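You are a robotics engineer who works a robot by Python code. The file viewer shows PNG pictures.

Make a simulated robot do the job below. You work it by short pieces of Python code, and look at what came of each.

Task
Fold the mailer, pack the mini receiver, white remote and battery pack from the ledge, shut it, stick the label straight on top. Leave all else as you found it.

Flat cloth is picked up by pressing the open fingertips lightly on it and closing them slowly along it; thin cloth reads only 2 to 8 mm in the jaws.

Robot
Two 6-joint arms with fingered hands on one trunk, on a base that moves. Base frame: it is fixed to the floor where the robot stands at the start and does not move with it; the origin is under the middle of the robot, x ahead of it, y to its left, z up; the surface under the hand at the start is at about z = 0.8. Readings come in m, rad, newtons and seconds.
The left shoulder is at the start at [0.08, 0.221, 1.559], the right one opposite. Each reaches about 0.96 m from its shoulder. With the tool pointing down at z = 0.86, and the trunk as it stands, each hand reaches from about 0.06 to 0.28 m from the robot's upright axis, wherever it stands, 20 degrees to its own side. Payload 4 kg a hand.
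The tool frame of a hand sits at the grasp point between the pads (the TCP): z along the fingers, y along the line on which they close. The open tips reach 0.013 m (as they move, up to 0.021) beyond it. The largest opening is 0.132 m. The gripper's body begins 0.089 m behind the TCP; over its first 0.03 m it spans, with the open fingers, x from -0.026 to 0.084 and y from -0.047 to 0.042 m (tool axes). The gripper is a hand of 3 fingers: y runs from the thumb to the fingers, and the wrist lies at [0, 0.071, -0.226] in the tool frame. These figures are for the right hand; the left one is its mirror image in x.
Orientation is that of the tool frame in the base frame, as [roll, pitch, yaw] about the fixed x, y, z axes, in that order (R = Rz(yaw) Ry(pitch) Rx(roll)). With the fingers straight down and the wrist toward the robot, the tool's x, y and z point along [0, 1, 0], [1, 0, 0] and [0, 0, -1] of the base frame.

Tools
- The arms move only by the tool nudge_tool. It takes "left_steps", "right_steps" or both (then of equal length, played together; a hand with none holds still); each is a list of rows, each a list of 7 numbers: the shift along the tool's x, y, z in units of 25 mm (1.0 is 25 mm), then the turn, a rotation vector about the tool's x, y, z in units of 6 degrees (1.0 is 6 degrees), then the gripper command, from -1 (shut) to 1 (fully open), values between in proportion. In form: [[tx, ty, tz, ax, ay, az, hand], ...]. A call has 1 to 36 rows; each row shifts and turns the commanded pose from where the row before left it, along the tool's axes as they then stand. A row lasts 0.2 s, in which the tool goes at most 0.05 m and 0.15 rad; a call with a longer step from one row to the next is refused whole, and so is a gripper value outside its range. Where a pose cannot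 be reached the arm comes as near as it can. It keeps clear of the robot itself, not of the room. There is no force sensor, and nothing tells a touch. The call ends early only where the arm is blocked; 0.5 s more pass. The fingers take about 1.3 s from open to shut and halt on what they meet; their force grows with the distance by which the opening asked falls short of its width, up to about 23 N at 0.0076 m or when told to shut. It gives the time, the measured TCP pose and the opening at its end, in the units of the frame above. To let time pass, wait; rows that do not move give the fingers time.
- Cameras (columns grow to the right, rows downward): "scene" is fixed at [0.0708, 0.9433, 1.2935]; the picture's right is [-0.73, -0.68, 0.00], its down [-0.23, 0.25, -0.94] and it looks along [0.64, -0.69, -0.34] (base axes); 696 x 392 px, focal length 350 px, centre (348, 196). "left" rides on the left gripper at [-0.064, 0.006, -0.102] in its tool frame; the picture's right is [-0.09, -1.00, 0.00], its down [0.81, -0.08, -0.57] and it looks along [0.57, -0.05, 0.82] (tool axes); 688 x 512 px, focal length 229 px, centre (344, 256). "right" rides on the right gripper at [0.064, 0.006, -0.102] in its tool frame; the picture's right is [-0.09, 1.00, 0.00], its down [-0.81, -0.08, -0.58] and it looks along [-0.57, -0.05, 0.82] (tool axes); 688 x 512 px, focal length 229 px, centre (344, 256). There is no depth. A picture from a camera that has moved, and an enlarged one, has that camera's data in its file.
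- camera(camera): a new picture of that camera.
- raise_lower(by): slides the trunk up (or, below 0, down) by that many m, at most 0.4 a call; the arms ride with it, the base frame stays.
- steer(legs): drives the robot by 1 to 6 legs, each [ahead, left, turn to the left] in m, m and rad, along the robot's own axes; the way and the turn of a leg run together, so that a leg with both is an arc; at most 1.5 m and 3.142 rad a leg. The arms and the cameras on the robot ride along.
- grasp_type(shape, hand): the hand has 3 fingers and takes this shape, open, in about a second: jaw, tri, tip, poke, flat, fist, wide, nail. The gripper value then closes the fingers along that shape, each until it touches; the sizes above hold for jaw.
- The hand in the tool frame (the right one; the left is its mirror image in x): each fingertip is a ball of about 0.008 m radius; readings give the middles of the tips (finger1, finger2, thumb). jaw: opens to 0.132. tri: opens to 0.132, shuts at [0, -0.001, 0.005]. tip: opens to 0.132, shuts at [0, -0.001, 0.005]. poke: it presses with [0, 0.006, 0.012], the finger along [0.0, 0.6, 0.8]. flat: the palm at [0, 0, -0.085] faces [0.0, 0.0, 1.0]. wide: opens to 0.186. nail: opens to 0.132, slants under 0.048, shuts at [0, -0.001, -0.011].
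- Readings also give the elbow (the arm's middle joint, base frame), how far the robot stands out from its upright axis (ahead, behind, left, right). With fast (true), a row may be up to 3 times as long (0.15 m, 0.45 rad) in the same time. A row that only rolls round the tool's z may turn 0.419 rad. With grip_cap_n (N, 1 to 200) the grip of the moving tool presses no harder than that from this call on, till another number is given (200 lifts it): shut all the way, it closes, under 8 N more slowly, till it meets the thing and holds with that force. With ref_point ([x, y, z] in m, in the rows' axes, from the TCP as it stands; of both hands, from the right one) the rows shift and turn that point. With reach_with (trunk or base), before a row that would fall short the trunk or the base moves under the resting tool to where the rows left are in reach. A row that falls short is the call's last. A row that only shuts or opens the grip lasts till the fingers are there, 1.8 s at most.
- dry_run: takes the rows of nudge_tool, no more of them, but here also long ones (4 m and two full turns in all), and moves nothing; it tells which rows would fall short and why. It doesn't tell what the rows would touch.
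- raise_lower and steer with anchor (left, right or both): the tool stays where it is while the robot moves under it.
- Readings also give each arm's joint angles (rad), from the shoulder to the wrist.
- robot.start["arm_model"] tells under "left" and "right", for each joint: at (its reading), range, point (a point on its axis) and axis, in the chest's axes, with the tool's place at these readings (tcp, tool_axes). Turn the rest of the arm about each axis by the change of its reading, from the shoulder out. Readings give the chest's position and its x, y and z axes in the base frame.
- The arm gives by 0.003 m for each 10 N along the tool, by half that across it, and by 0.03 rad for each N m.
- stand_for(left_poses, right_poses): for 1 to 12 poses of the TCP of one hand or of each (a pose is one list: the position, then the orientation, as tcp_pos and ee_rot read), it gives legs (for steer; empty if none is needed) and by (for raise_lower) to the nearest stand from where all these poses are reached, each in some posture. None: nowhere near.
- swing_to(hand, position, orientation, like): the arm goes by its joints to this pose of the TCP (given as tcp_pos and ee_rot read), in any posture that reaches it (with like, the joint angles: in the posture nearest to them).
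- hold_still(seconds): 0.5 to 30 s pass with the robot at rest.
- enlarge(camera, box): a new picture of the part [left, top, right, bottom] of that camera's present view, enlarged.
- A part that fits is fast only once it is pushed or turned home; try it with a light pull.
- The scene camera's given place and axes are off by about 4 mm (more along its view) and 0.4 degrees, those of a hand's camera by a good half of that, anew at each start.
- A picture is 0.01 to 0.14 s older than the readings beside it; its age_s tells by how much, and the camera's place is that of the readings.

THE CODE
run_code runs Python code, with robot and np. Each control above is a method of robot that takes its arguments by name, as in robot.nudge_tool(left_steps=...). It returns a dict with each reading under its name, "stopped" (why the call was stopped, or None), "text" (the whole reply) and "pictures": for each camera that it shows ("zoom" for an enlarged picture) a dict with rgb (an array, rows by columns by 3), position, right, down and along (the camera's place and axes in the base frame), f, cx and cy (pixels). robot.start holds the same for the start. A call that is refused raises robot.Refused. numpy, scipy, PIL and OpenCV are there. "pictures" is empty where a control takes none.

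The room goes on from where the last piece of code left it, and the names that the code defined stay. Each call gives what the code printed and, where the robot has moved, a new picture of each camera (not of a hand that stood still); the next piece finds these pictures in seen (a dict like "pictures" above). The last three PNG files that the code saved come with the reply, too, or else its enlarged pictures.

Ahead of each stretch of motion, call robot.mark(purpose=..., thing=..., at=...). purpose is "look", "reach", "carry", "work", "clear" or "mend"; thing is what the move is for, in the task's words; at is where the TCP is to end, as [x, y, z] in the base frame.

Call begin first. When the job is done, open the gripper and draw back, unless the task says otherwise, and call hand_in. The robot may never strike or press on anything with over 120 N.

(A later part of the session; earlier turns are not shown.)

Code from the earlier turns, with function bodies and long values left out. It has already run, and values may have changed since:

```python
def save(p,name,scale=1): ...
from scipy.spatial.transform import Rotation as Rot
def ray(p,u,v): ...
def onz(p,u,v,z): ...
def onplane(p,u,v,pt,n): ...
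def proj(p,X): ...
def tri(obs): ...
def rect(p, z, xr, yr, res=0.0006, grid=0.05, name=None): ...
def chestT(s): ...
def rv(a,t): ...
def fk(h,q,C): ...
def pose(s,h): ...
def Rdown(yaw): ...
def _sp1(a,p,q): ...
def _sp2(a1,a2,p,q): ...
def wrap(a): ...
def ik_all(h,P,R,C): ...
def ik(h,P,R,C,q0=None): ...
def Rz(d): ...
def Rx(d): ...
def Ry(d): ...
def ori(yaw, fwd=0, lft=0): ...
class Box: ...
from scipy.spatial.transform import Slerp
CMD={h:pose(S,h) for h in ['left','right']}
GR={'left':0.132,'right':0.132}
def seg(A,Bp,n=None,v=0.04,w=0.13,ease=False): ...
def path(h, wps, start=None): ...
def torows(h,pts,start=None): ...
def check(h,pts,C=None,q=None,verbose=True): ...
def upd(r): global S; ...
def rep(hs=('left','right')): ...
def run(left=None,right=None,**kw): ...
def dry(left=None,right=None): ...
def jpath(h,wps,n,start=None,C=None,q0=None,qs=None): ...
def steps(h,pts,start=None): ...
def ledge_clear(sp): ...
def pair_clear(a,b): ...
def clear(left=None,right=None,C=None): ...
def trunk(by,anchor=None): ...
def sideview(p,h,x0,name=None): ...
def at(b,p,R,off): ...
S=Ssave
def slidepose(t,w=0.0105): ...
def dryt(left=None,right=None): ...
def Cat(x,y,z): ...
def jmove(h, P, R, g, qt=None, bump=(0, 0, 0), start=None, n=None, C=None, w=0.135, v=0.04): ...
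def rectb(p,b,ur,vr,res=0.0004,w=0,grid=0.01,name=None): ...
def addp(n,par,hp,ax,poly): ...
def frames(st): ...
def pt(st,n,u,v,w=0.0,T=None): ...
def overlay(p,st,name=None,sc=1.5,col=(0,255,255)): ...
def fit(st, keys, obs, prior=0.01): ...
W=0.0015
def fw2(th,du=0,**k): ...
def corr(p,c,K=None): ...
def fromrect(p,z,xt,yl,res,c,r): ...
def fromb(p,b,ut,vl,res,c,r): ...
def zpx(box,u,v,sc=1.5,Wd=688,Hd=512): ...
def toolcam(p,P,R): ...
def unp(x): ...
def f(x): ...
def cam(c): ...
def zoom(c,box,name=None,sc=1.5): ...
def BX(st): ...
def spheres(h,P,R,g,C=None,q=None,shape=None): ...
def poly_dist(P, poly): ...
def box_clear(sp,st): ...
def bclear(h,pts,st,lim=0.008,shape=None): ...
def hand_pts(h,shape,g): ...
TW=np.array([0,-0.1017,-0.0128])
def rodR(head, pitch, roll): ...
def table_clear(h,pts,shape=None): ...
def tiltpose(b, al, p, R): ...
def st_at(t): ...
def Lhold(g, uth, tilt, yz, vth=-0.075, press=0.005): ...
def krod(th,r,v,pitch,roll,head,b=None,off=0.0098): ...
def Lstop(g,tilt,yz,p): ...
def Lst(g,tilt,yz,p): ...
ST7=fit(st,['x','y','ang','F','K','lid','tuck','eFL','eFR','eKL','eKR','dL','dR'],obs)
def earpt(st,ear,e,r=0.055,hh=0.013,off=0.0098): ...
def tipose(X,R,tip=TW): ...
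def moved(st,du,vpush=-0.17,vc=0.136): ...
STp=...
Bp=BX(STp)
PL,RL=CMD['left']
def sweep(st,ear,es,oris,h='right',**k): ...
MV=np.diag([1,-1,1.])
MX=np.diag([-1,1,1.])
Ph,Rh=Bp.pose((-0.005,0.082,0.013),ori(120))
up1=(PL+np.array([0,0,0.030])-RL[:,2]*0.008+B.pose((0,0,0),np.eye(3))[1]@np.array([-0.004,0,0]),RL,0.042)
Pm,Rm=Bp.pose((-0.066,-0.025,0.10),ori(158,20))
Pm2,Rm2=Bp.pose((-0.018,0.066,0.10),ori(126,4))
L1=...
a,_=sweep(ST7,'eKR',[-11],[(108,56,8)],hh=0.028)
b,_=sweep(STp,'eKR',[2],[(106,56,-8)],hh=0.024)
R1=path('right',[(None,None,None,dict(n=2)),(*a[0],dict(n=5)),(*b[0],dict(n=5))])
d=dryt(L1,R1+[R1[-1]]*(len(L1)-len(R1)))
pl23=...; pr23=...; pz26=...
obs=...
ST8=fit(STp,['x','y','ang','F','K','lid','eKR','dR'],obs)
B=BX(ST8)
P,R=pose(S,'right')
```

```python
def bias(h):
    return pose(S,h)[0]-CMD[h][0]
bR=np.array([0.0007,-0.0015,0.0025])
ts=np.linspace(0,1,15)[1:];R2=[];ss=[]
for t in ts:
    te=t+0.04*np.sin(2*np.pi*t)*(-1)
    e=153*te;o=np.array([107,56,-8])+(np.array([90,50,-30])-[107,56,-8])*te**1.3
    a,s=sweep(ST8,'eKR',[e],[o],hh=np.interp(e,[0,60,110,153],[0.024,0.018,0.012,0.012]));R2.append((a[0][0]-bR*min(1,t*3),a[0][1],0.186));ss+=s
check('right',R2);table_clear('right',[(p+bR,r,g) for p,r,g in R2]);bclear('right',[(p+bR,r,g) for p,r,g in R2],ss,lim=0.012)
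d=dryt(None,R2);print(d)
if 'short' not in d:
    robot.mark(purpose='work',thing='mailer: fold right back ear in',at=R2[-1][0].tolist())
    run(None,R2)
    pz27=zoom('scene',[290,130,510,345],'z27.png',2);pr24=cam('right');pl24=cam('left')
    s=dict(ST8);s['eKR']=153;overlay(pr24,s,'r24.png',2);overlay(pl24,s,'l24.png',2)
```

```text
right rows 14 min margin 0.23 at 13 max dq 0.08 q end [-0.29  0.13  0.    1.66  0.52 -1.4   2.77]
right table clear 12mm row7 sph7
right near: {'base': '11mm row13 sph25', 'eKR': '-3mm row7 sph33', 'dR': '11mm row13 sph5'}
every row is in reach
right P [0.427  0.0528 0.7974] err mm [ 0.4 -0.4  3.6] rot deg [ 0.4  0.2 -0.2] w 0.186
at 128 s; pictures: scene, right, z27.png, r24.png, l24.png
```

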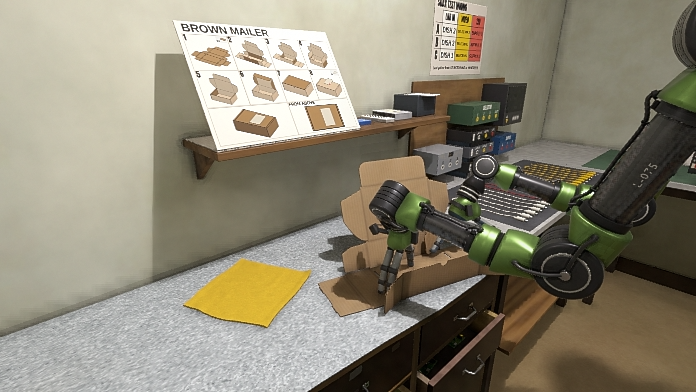

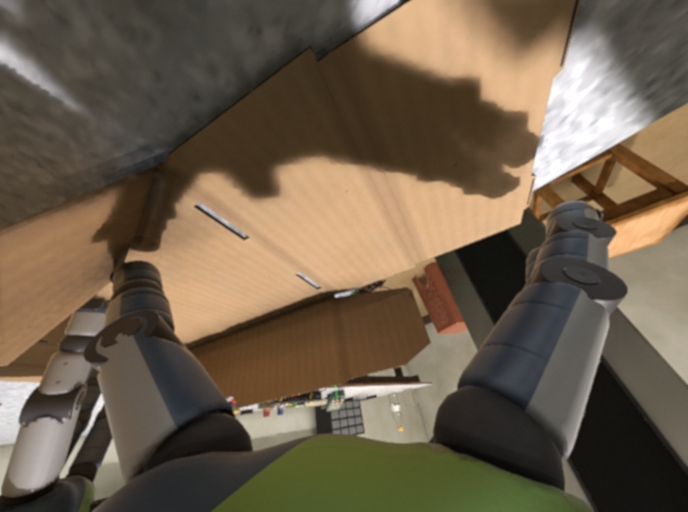

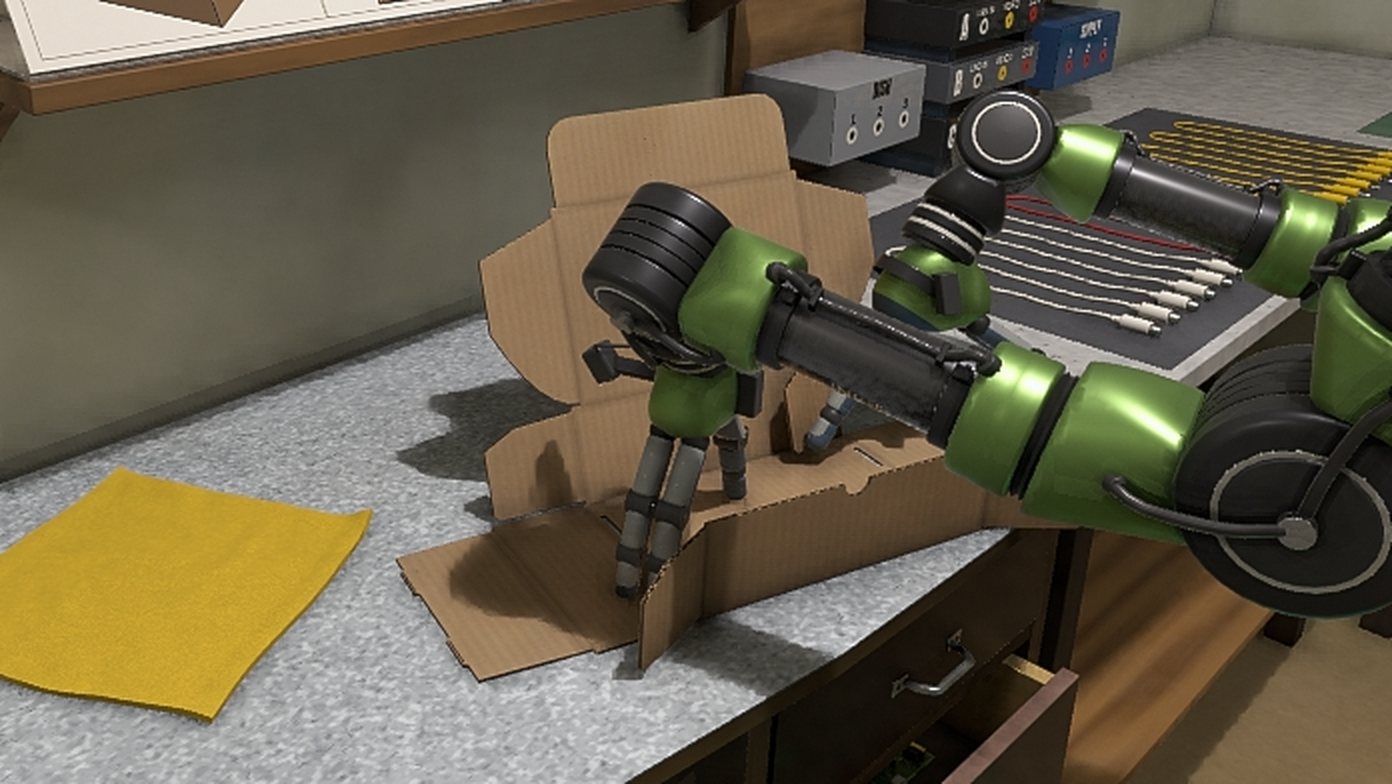

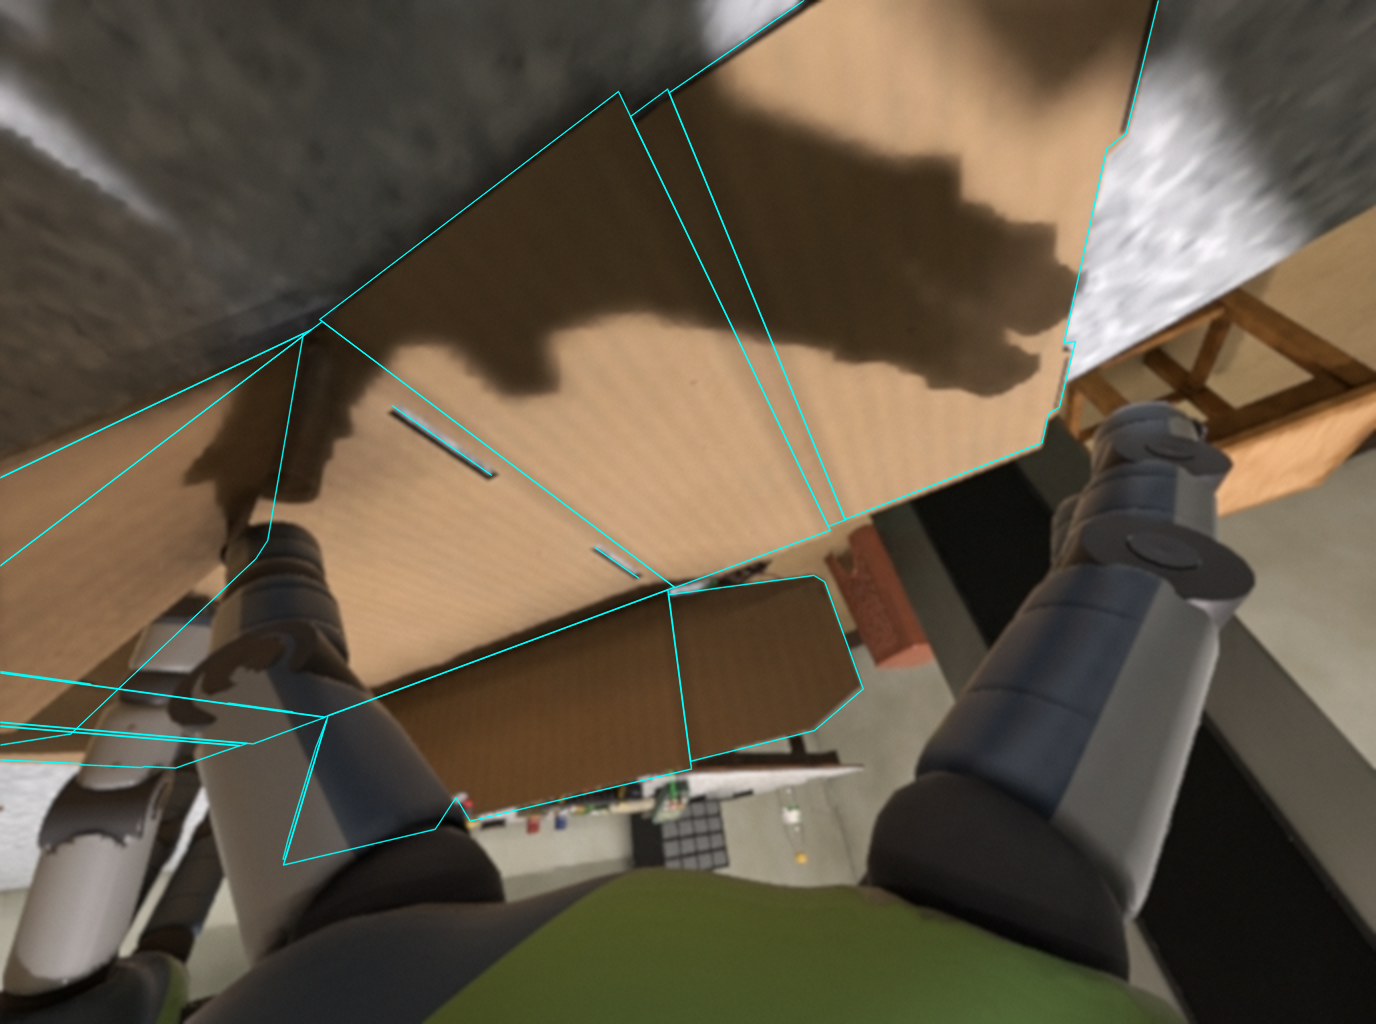

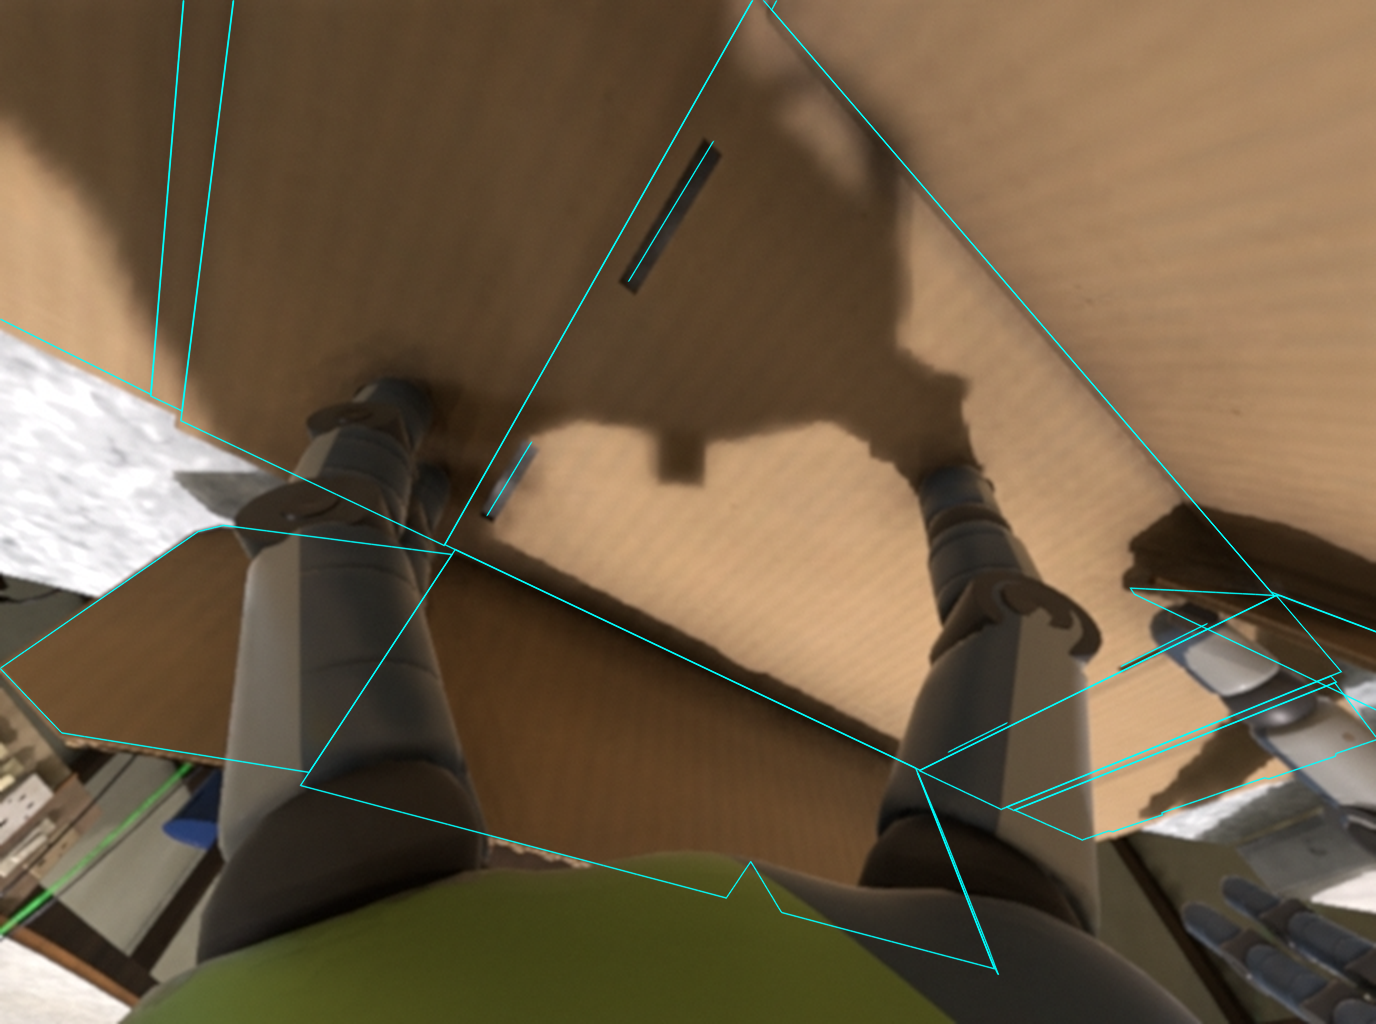

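```python
obs=[(pz27,2,'eKL',(0.1315,0.192,W),(485,453)),(pz27,2,'K',(0.1495,0.112,W),(579,405)),
(pz27,2,'lid',(0.298,0.109,W),(553,209)),(pz27,2,'lid',(0.298,-0.109,W),(794,171)),
(pz27,2,'dL',(0.27,0.1765,W),(479,262)),(pz27,2,'dR',(0.27,-0.1765,W),(866,195)),
(pz27,2,'eKR',(0.1315,-0.192,0),(784,393)),(pz27,2,'eKR',(0.081,-0.191,0),(795,449)),(pr24,2,'eKR',((0.079,-0.13,-W),(0.079,-0.188,-W)),(262,480))]
ST9=fit(ST8,['K','lid','eKR'],obs)
# front ear options
for e in [-35,0,45,90,125,153]:
    X,s=earpt(ST9,'eFR',e,hh=0.014);s['eKR']=92;best=[]
    for hd in [60,70,80,90]:
      for p in [42,49,56]:
        for ro in [-45,-30,-15,0,15]:
            R=Rz(ST9['ang'])@rodR(hd,p,ro);P,_=tipose(X,R)
            q,m=ik('right',P,R,chestT(S),np.array(S['right_joint angles']))
            sp=spheres('right',P,R,0.186,q=q);keep=np.ones(len(sp),bool);keep[[25,33]]=False
            c=box_clear(sp[keep],s);ce=c.pop('eFR')[0];c.pop('oR');c.pop('base');c.pop('sR');n=min(c,key=lambda k:c[k][0])
            fz=min(sp[7,2],sp[16,2])
            best.append((round(float(min(m,0.3)),2),round(min(c[n][0],0.02)*1000),round(ce*1000),hd,p,ro,n,round(float(fz),3),sp[7,:2].round(2).tolist()))
    print(e,sorted([b for b in best if b[1]>8],reverse=True)[:10])
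```

```text
{'K': 54.4, 'lid': 22.1, 'eKR': -84.5} res mm [ 5.3  6.5  6.2  6.4  4.7  5.4  4.7  6.2 18.4]
-35 [(0.3, 20, -3, 60, 42, -30, 'F', 0.781, [0.13, 0.04]), (0.3, 20, -4, 60, 42, -45, 'F', 0.796, [0.12, 0.07]), (0.3, 20, -5, 70, 42, 15, 'F', 0.772, [0.22, -0.07]), (0.3, 20, -5, 60, 49, -30, 'F', 0.804, [0.13, 0.04]), (0.3, 20, -5, 60, 49, -45, 'F', 0.818, [0.12, 0.07]), (0.3, 20, -6, 60, 56, -30, 'F', 0.827, [0.13, 0.04]), (0.3, 20, -7, 60, 56, -45, 'F', 0.839, [0.12, 0.08]), (0.3, 20, -8, 80, 42, 15, 'iR', 0.772, [0.26, -0.09]), (0.3, 20, -8, 80, 42, 0, 'iR', 0.77, [0.22, -0.07]), (0.3, 20, -9, 90, 49, -15, 'iR', 0.796, [0.22, -0.07])]
0 [(0.3, 20, 3, 70, 42, 15, 'iR', 0.772, [0.25, -0.1]), (0.3, 20, 3, 70, 42, 0, 'iR', 0.77, [0.21, -0.08]), (0.3, 20, 3, 60, 56, -30, 'iR', 0.828, [0.15, 0.01]), (0.3, 20, 3, 60, 56, -45, 'iR', 0.84, [0.14, 0.05]), (0.3, 20, 3, 60, 49, -30, 'iR', 0.804, [0.15, 0.01]), (0.3, 20, 3, 60, 49, -45, 'iR', 0.818, [0.14, 0.05]), (0.3, 20, 3, 60, 42, -45, 'iR', 0.797, [0.14, 0.05]), (0.3, 20, 2, 70, 56, 15, 'iR', 0.821, [0.25, -0.1]), (0.3, 20, 2, 70, 49, 15, 'iR', 0.796, [0.25, -0.1]), (0.3, 20, 1, 80, 56, 15, 'iR', 0.821, [0.28, -0.11])]
45 [(0.3, 20, 7, 60, 42, -45, 'iR', 0.797, [0.18, 0.04]), (0.3, 20, 6, 80, 42, 15, 'iR', 0.772, [0.32, -0.12]), (0.3, 20, 6, 80, 42, 0, 'iR', 0.771, [0.29, -0.1]), (0.3, 20, 6, 80, 42, -15, 'iR', 0.772, [0.25, -0.08]), (0.3, 20, 6, 70, 49, 15, 'iR', 0.797, [0.29, -0.11]), (0.3, 20, 6, 70, 49, 0, 'iR', 0.796, [0.26, -0.09]), (0.3, 20, 6, 70, 42, 15, 'iR', 0.772, [0.29, -0.11]), (0.3, 20, 6, 70, 42, 0, 'iR', 0.771, [0.26, -0.09]), (0.3, 20, 6, 60, 49, -45, 'iR', 0.819, [0.18, 0.04]), (0.3, 20, 5, 90, 42, 15, 'iR', 0.772, [0.36, -0.13])]
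90 [(0.3, 20, 7, 90, 42, 15, 'iR', 0.772, [0.39, -0.1]), (0.3, 20, 7, 90, 42, 0, 'iR', 0.771, [0.35, -0.09]), (0.3, 20, 7, 90, 42, -15, 'iR', 0.772, [0.32, -0.08]), (0.3, 20, 7, 90, 42, -30, 'iR', 0.781, [0.28, -0.06]), (0.3, 20, 7, 80, 42, 15, 'iR', 0.772, [0.36, -0.1]), (0.3, 20, 7, 80, 42, 0, 'iR', 0.771, [0.32, -0.08]), (0.3, 20, 7, 80, 42, -15, 'iR', 0.772, [0.29, -0.06]), (0.3, 20, 7, 70, 42, 15, 'iR', 0.772, [0.32, -0.08]), (0.3, 20, 7, 70, 42, 0, 'iR', 0.771, [0.29, -0.06]), (0.3, 20, 6, 90, 49, 15, 'eKR', 0.797, [0.39, -0.1])]
125 [(0.3, 20, 5, 90, 49, 15, 'iR', 0.797, [0.4, -0.07]), (0.3, 20, 5, 90, 49, 0, 'iR', 0.796, [0.36, -0.06]), (0.3, 20, 5, 90, 49, -15, 'iR', 0.797, [0.32, -0.05]), (0.3, 20, 4, 90, 56, 15, 'F', 0.822, [0.4, -0.07]), (0.3, 20, 4, 90, 56, 0, 'eKR', 0.82, [0.36, -0.06]), (0.3, 20, 4, 90, 56, -15, 'eKR', 0.822, [0.33, -0.04]), (0.3, 20, 4, 80, 56, 15, 'F', 0.822, [0.37, -0.06]), (0.3, 20, 4, 80, 56, 0, 'F', 0.82, [0.33, -0.05]), (0.3, 20, 4, 80, 49, 15, 'iR', 0.797, [0.36, -0.06]), (0.3, 20, 4, 70, 49, 15, 'iR', 0.797, [0.33, -0.05])]
153 [(0.3, 20, 3, 90, 56, 0, 'F', 0.82, [0.35, -0.03]), (0.3, 19, 3, 90, 56, 15, 'F', 0.821, [0.39, -0.04]), (0.3, 16, 2, 80, 56, 0, 'F', 0.82, [0.32, -0.02]), (0.3, 15, 1, 80, 56, 15, 'F', 0.821, [0.36, -0.03]), (0.3, 13, 1, 70, 56, -45, 'F', 0.84, [0.23, 0.09]), (0.3, 12, 3, 90, 49, 15, 'iR', 0.797, [0.39, -0.04]), (0.3, 12, 3, 90, 49, -15, 'iR', 0.797, [0.32, -0.02]), (0.3, 12, 2, 80, 49, 15, 'iR', 0.797, [0.36, -0.04]), (0.3, 11, 3, 90, 49, 0, 'iR', 0.796, [0.35, -0.04]), (0.3, 11, 2, 80, 49, 0, 'iR', 0.796, [0.32, -0.02])]
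at 128 s; pictures: none, as the robot has not moved
```

```python
s=dict(ST8);s['eKR']=153
ST9=fit(s,['K','lid','eKR'],obs)
bR=np.array([0.0005,-0.0008,0.003])
def tipw(b,p,o,h='right',g=0.186):
    R=b.pose((0,0,0),rodR(*o) if h=='right' else MV@rodR(*o)@MX)[1];return (b.p(*p)-R@TW,R,g)
from scipy.interpolate import CubicSpline, PchipInterpolator
from scipy.spatial.transform import RotationSpline
def smooth(h,wps,v=0.035,w=0.12,tip=np.zeros(3),start=None,n=None,ease=(1,1)):
    # spline through poses (of the point 'tip'), resampled by arc length
    W_=[start or (*CMD[h],GR[h])]+list(wps);X=np.array([p+r@tip for p,r,g in W_]);RR=Rot.from_matrix([r for p,r,g in W_]);G=np.array([g for p,r,g in W_])
    dd=[max(np.linalg.norm(X[i+1]-X[i])/v,(RR[i].inv()*RR[i+1]).magnitude()/w,abs(G[i+1]-G[i])/0.02,1e-3) for i in range(len(X)-1)];t=np.r_[0,np.cumsum(dd)]
    fx=PchipInterpolator(t,X);fr=Slerp(t,RR);n=n or int(np.ceil(t[-1]+0.5*sum(ease)));out=[]
    sp=np.ones(n)
    if ease[0] and n>2: sp[0]=0.5
    if ease[1] and n>2: sp[-1]=0.5
    for s_ in np.cumsum(sp)/sp.sum()*t[-1]:
        s_=min(s_,t[-1]);R=fr(s_).as_matrix();out.append((fx(s_)-R@tip,R,float(np.interp(s_,t,G))))
    return out
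def sh(pts,d): return [(p+d,r,g) for p,r,g in pts]
back,_=sweep(ST9,'eKR',[130,105,80],[(90,50,-24),(88,50,-17),(86,50,-10)],hh=0.018,r=0.058)
wp=back+[tipw(B,(-0.05,-0.185,0.03),(82,48,2)),tipw(B,(-0.112,-0.212,0.022),(78,47,10)),tipw(B,(-0.136,-0.185,0.018),(78,47,10))]
R3=smooth('right',sh(wp,-bR),v=0.028,tip=TW,ease=(1,0))
es=np.linspace(-35,155,15);oo=[(np.interp(e,[0,155],[78,90]),np.interp(e,[0,155],[47,55]),np.interp(e,[0,90],[10,0])) for e in es]
s9=dict(ST9);s9['eKR']=92
R4,ss=sweep(s9,'eFR',es,oo,hh=0.0135);R4=sh(R4,-bR)
check('right',R3+R4);table_clear('right',sh(R3+R4,bR));bclear('right',sh(R3[4:],bR),s9,lim=0.015);bclear('right',sh(R4,bR),ss,lim=0.015)
print(min(pair_clear(spheres('left',*CMD['left'],0.132),spheres('right',*p)) for p in R3+R4))
print(dryt(None,R3+R4))
```

```text
{'K': 68.2, 'lid': 2.1, 'eKR': 157.8} res mm [0.5 2.3 2.7 2.7 0.8 1.  3.1 2.3 0.1]
right rows 26 min margin 0.27 at 0 max dq 0.18 q end [-0.51 -0.01  0.    1.85  0.35 -1.4   2.48]
right table clear 1mm row4 sph7
right near: {'eFR': '13mm row4 sph33'}
right near: {'base': '4mm row14 sph25', 'eFR': '-8mm row0 sph28', 'oR': '3mm row4 sph25'}
0.0802233211332978
every row is in reach
at 128 s; pictures: scene
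```

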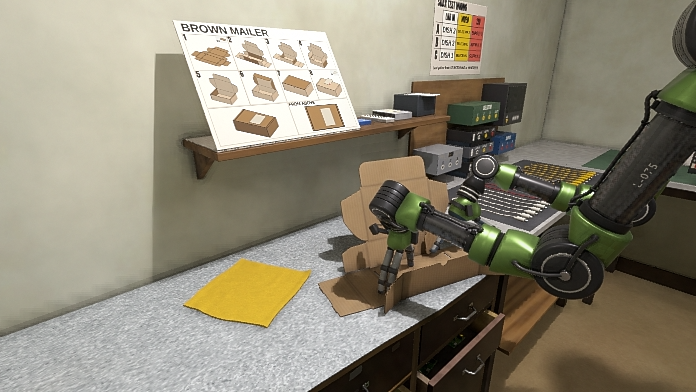

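```python
back,_=sweep(ST9,'eKR',[130,105,80],[(90,52,-24),(88,54,-19),(86,55,-14)],hh=0.018,r=0.058)
wp=back+[tipw(B,(-0.05,-0.185,0.03),(82,52,-2)),tipw(B,(-0.112,-0.214,0.022),(78,48,8)),tipw(B,(-0.140,-0.185,0.018),(78,47,10))]
R3=smooth('right',sh(wp,-bR),v=0.028,tip=TW)
check('right',R3);table_clear('right',sh(R3,bR));bclear('right',sh(R3[4:],bR),s9,lim=0.015)
robot.mark(purpose='reach',thing='mailer: right front ear',at=R3[-1][0].tolist())
run(None,R3)
pz28=zoom('scene',[290,130,510,345],'z28.png',2);pr25=cam('right');pl25=cam('left')
overlay(pr25,s9,'r25.png',2);overlay(pl25,s9,'l25.png',2)
```

```text
right rows 11 min margin 0.26 at 0 max dq 0.12 q end [-0.6  -0.54  0.    2.24  0.27 -1.05  2.53]
right table clear 21mm row3 sph7
right near: {}
right P [ 0.2421 -0.0002  0.7818] err mm [1.1 0.1 2. ] rot deg [ 0.4  0.3 -0.1] w 0.186
at 132 s; pictures: scene, right, z28.png, r25.png, l25.png
```

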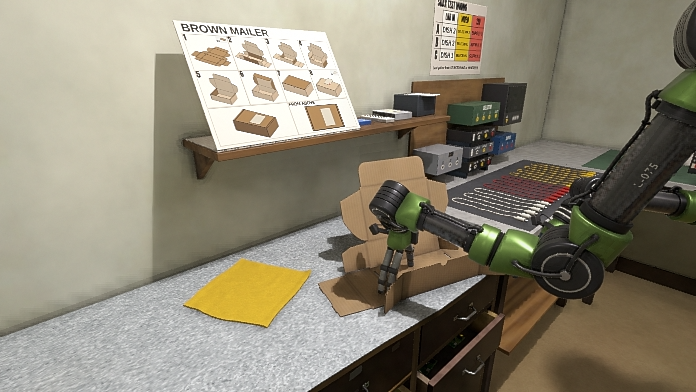

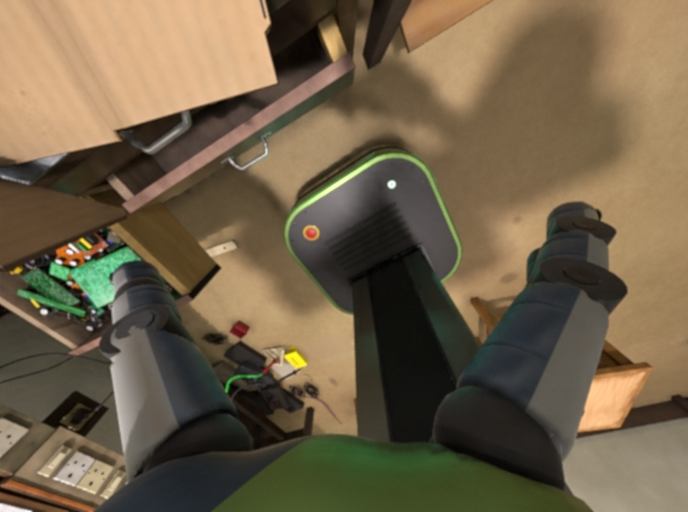

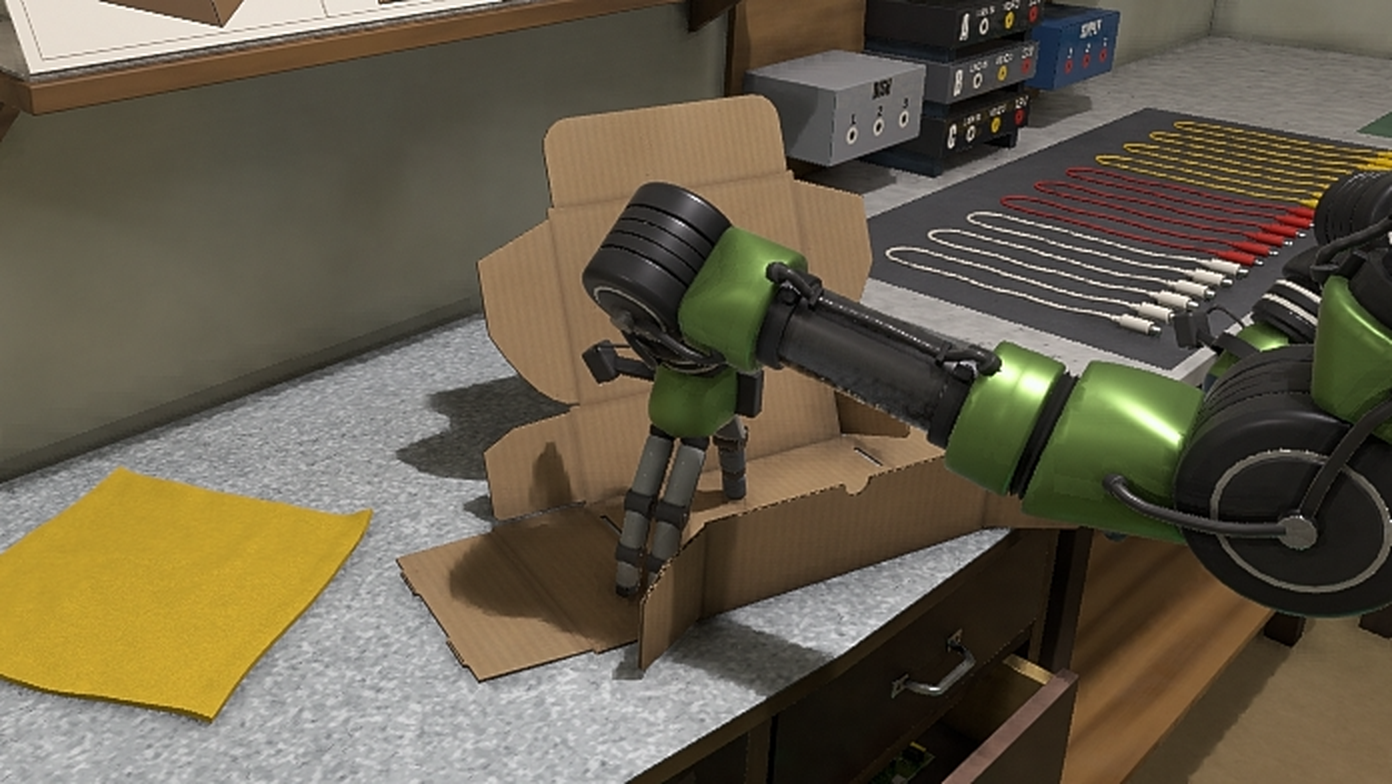

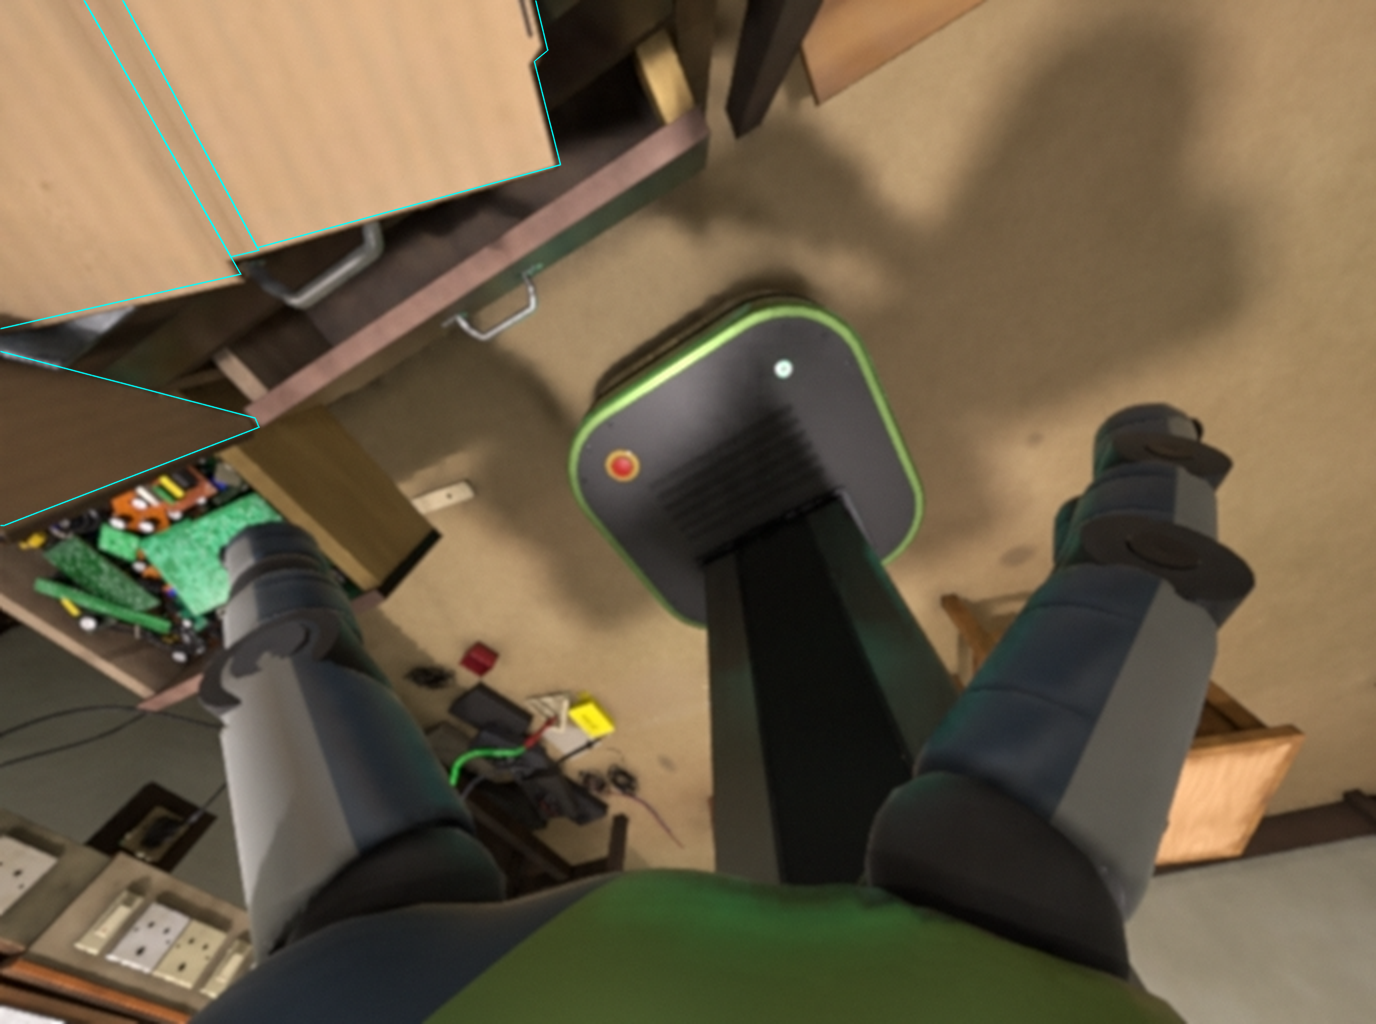

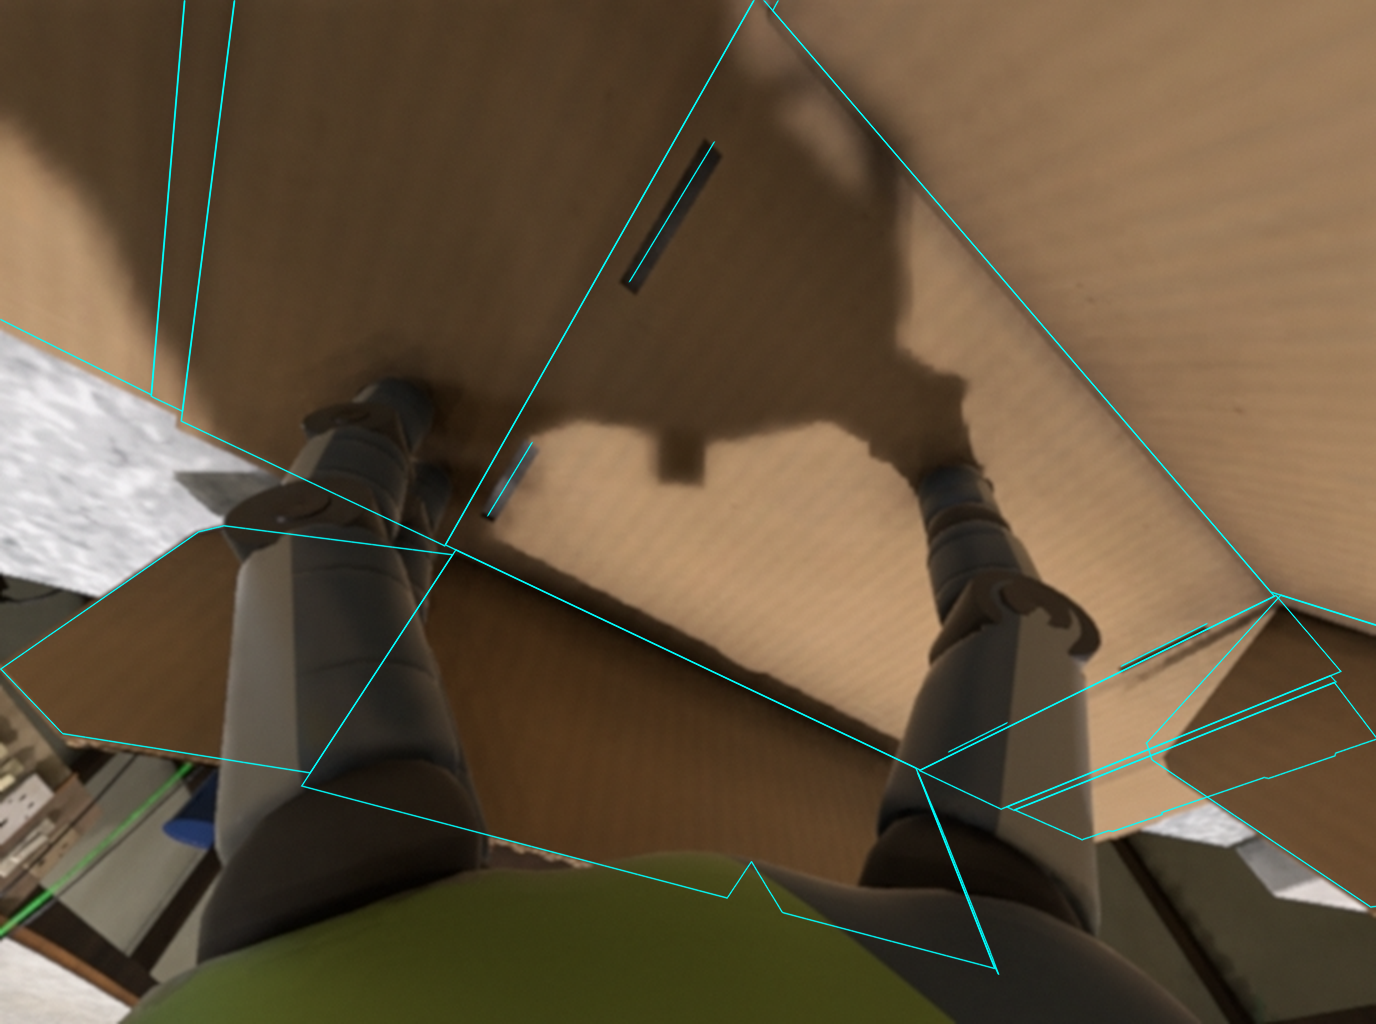

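```python
obs=[(pz28,2,'eKL',(0.1315,0.192,W),(484,453)),(pz28,2,'K',(0.1495,0.112,W),(578,405)),
(pz28,2,'lid',(0.298,0.109,W),(550,209)),(pz28,2,'lid',(0.298,-0.109,W),(792,172)),
(pl25,2,'eKR',(0.081,-0.191,W),(1164,756)),(pz28,2,'eKR',(0.081,-0.191,W),(907,436))]
ST10=fit(s9,['K','lid','eKR'],obs)
bR=np.array([0.0008,-0.0002,0.0024])
es=np.linspace(-35,160,16);oo=[(np.interp(e,[0,160],[78,88]),np.interp(e,[0,160],[47,54]),np.interp(e,[0,90],[10,0])) for e in es]
R4,ss=sweep(ST10,'eFR',es,oo,hh=0.0135);R4=sh(R4,-bR)
R4=R4[:-1]+seg(R4[-2],R4[-1],n=2)
check('right',R4);table_clear('right',sh(R4,bR));bclear('right',sh(R4,bR),ss+ss[-1:],lim=0.015)
robot.mark(purpose='work',thing='mailer: fold right front ear in',at=R4[-1][0].tolist())
run(None,R4)
pz29=zoom('scene',[290,130,510,345],'z29.png',2);pr26=cam('right');pl26=cam('left')
overlay(pr26,ss[-1],'r26.png',2);overlay(pl26,ss[-1],'l26.png',2)
```

```text
{'K': 67.9, 'lid': 1.6, 'eKR': 82.3} res mm [0.1 2.7 3.6 2.2 2.3 0.4]
right rows 17 min margin 0.40 at 1 max dq 0.11 q end [-0.52 -0.03  0.    1.87  0.34 -1.37  2.52]
right table clear 6mm row4 sph25
right near: {'base': '3mm row16 sph25', 'F': '15mm row16 sph29', 'eFR': '-8mm row0 sph28', 'oR': '3mm row4 sph25', 'sR': '15mm row4 sph25'}
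right P [0.3723 0.0681 0.7896] err mm [ 1.8 -0.8  3.3] rot deg [ 0.3  0.1 -0.6] w 0.186
at 136 s; pictures: scene, right, z29.png, r26.png, l26.png
```

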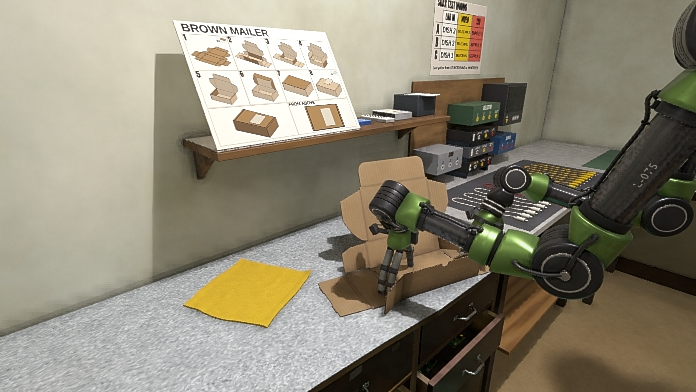

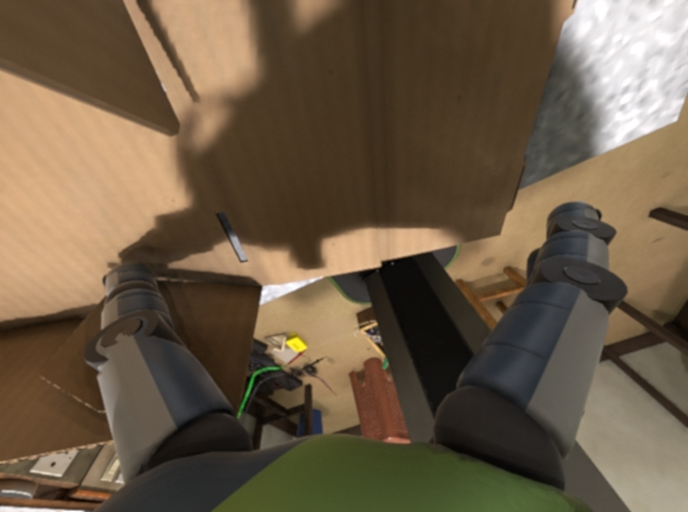

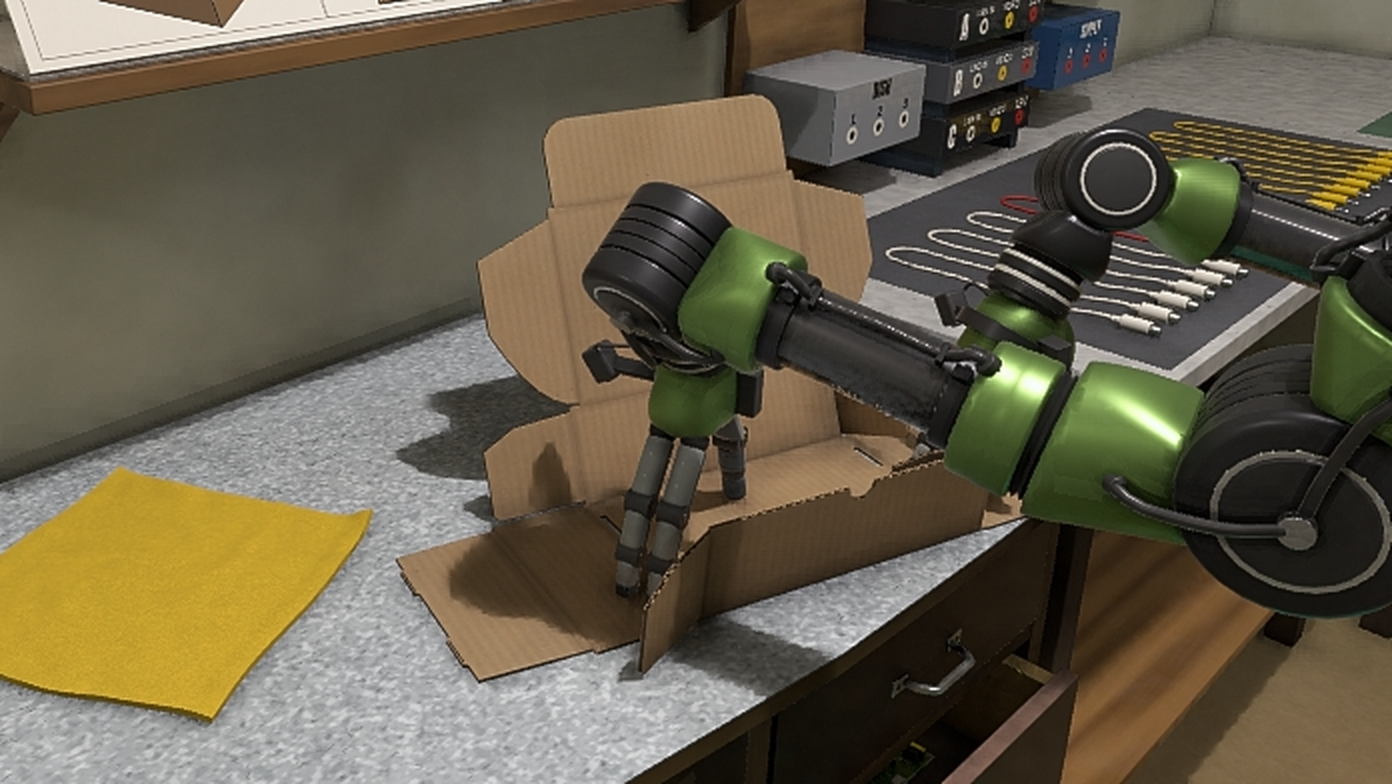

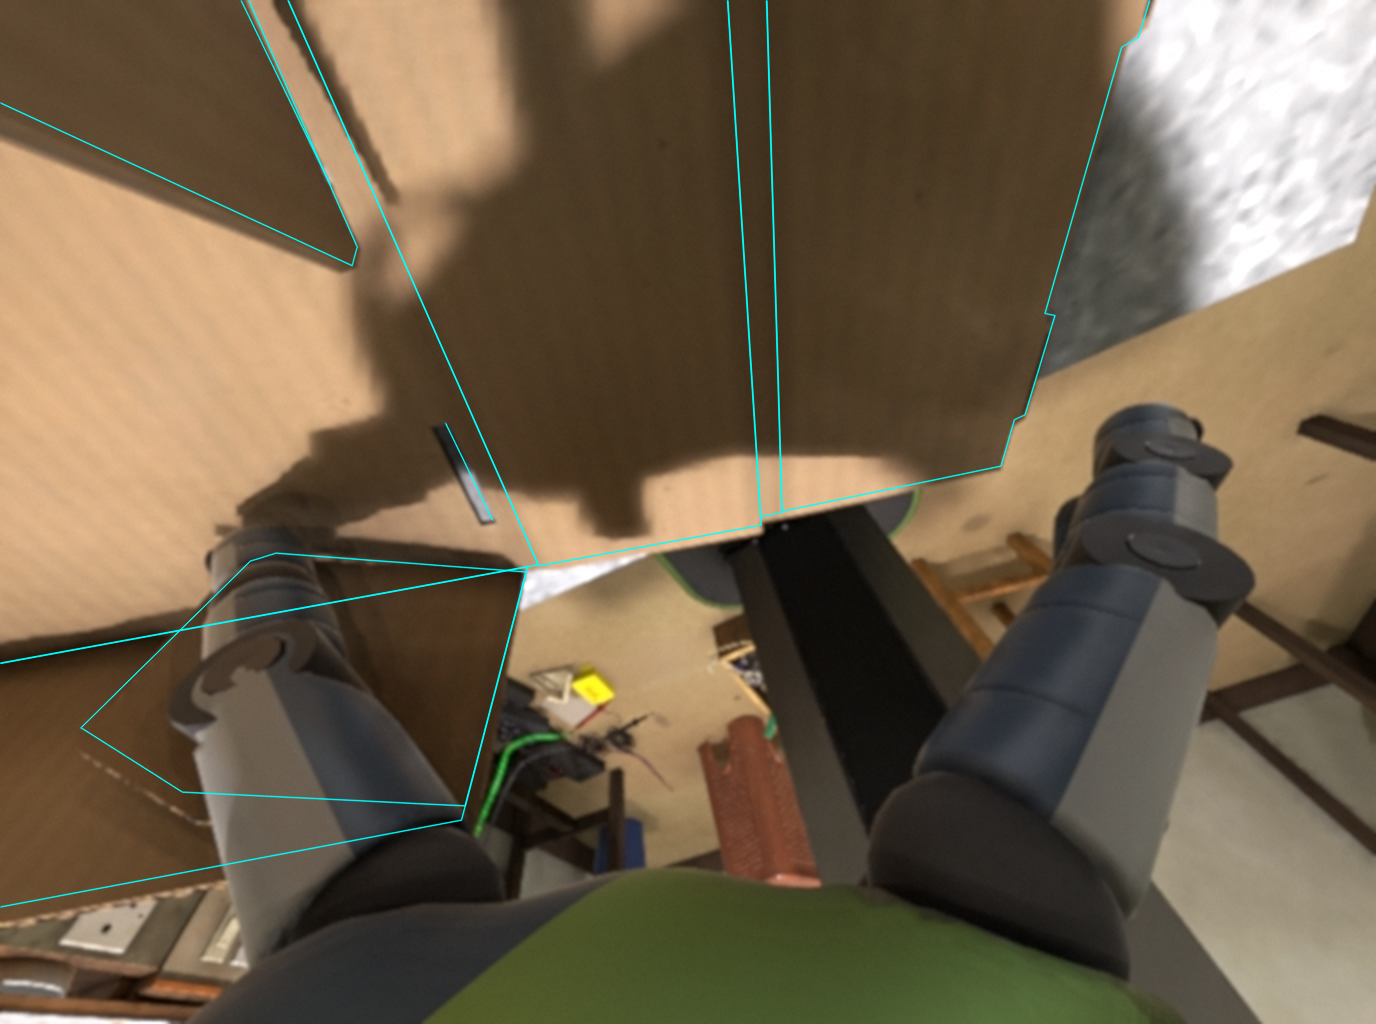

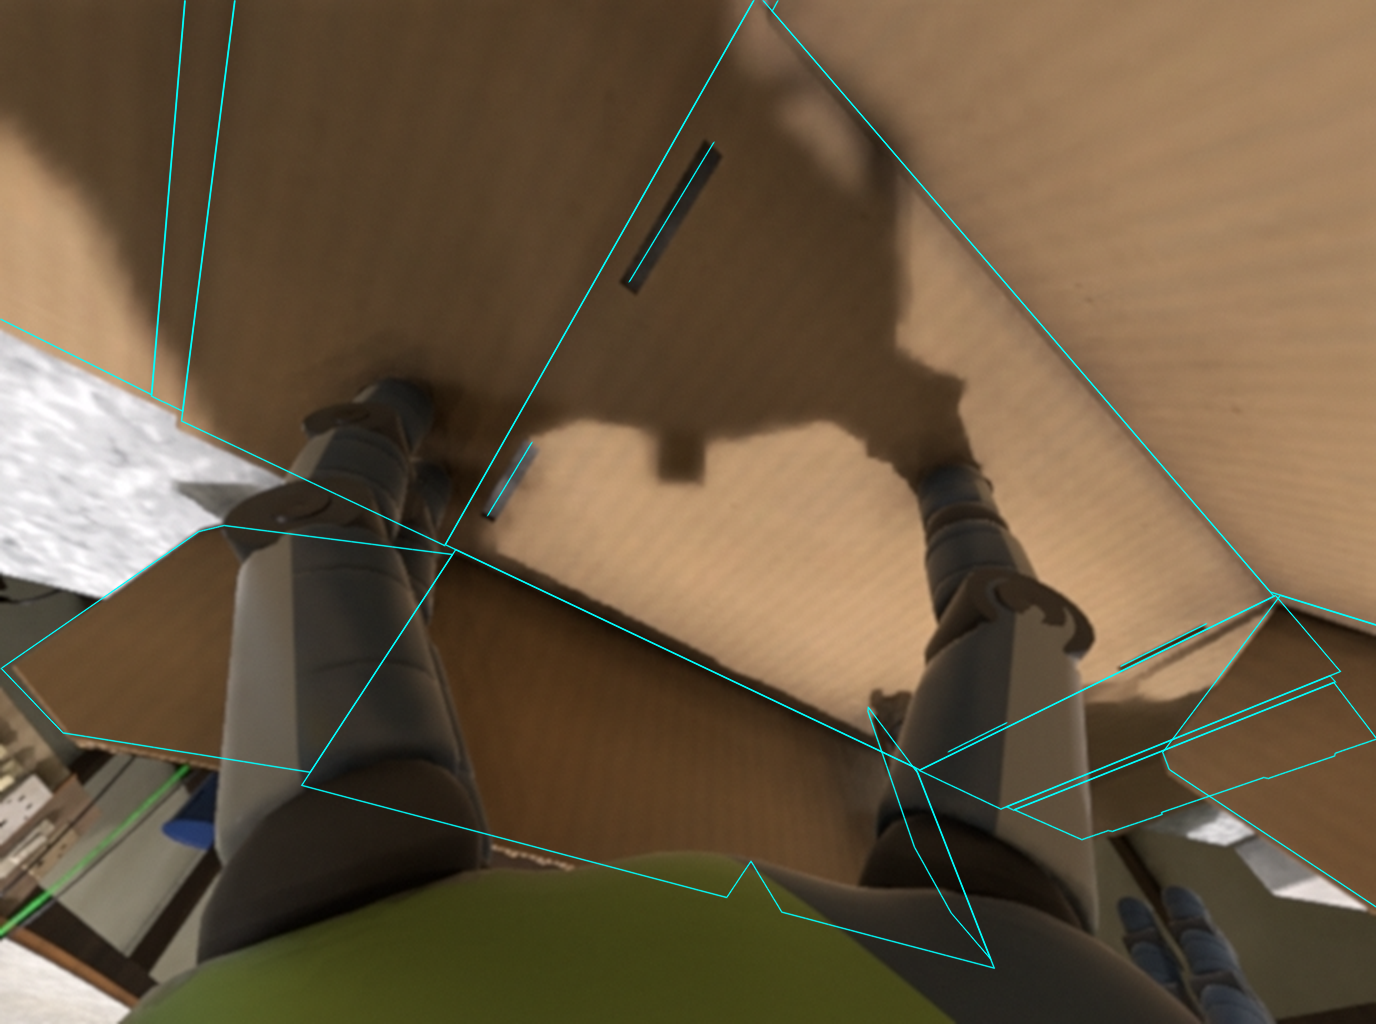

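```python
obs=[(pr26,2,'eFR',(-0.1315,-0.192,0),(83,753)),(pr26,2,'eFR',((-0.1315,-0.192,0),(-0.1435,-0.168,0)),(190,820)),(pr26,2,'F',((-0.1495,-0.1,0),(-0.1495,0,0)),(100,905)),
(pz29,2,'F',(-0.1495,0.1195,0),(712,529)),(pr26,2,'iR',(-0.071,-0.274,W),(1003,469)),(pr26,2,'base',(-0.056,-0.1165,W),(487,523)),(pr26,2,'base',(-0.025,-0.1165,W),(439,426)),
(pl26,2,'base',(0.056,0.1165,W),(712,146)),(pl26,2,'base',(-0.056,0.1165,W),(488,518)),(pz29,2,'iL',(0.071,0.274,W),(398,559)),(pz29,2,'iL',(-0.071,0.274,W),(479,680))]
s=dict(ST10);s['eFR']=160
ST11=fit(s,['x','y','ang','F','eFR'],obs);B=BX(ST11)
print(S['text'][-900:] if 'text' in S else S.keys())
```

```text
{'x': 0.484, 'y': 0.2114, 'ang': -21.8, 'F': 83.4, 'eFR': 157.8} res mm [0.5 1.1 0.2 0.3 0.4 1.1 1.1 0.8 1.2 1.1 0.4]
eft_gripper_width: 0.1317
left_shape: jaw
left_fingertips: [[-0.0126, 0.0744, 0.0051], [0.0124, 0.0736, 0.0057], [-0.0001, -0.0752, 0.0037]]
left_joint angles: [0.147, 0.216, 0.0, 1.566, 0.703, -1.714, 1.716]
left_elbow: [0.1582, 0.3031, 0.9812]
right_tcp_pos: [0.3723, 0.0681, 0.7896]
right_ee_rot: [3.026, 0.003, -0.425]
right_gripper_width: 0.186
right_shape: wide
right_fingertips: [[0.0118, 0.1021, -0.0124], [-0.012, 0.1016, -0.0128], [-0.0003, -0.1049, -0.0166]]
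right_joint angles: [-0.527, -0.038, 0.0, 1.89, 0.335, -1.37, 2.534]
right_elbow: [0.0595, -0.1428, 0.9663]
right joints allow a turn about the tool's z of: [0.349, -1.047]
trunk travel left (down, up): [-0.592, 0.248]
robot x, y, heading: [-0.0385, 0.0661, -0.0]
stands out: [0.637, 0.29, 0.345, 0.319]
chest position: [-0.0382, 0.0678, 1.3393]
chest axes: [[1.0, -0.0021, -0.0009], [0.0021, 1.0, 0.0001], [0.0009, -0.0001, 1.0]]
at 136 s; pictures: none, as the robot has not moved
```

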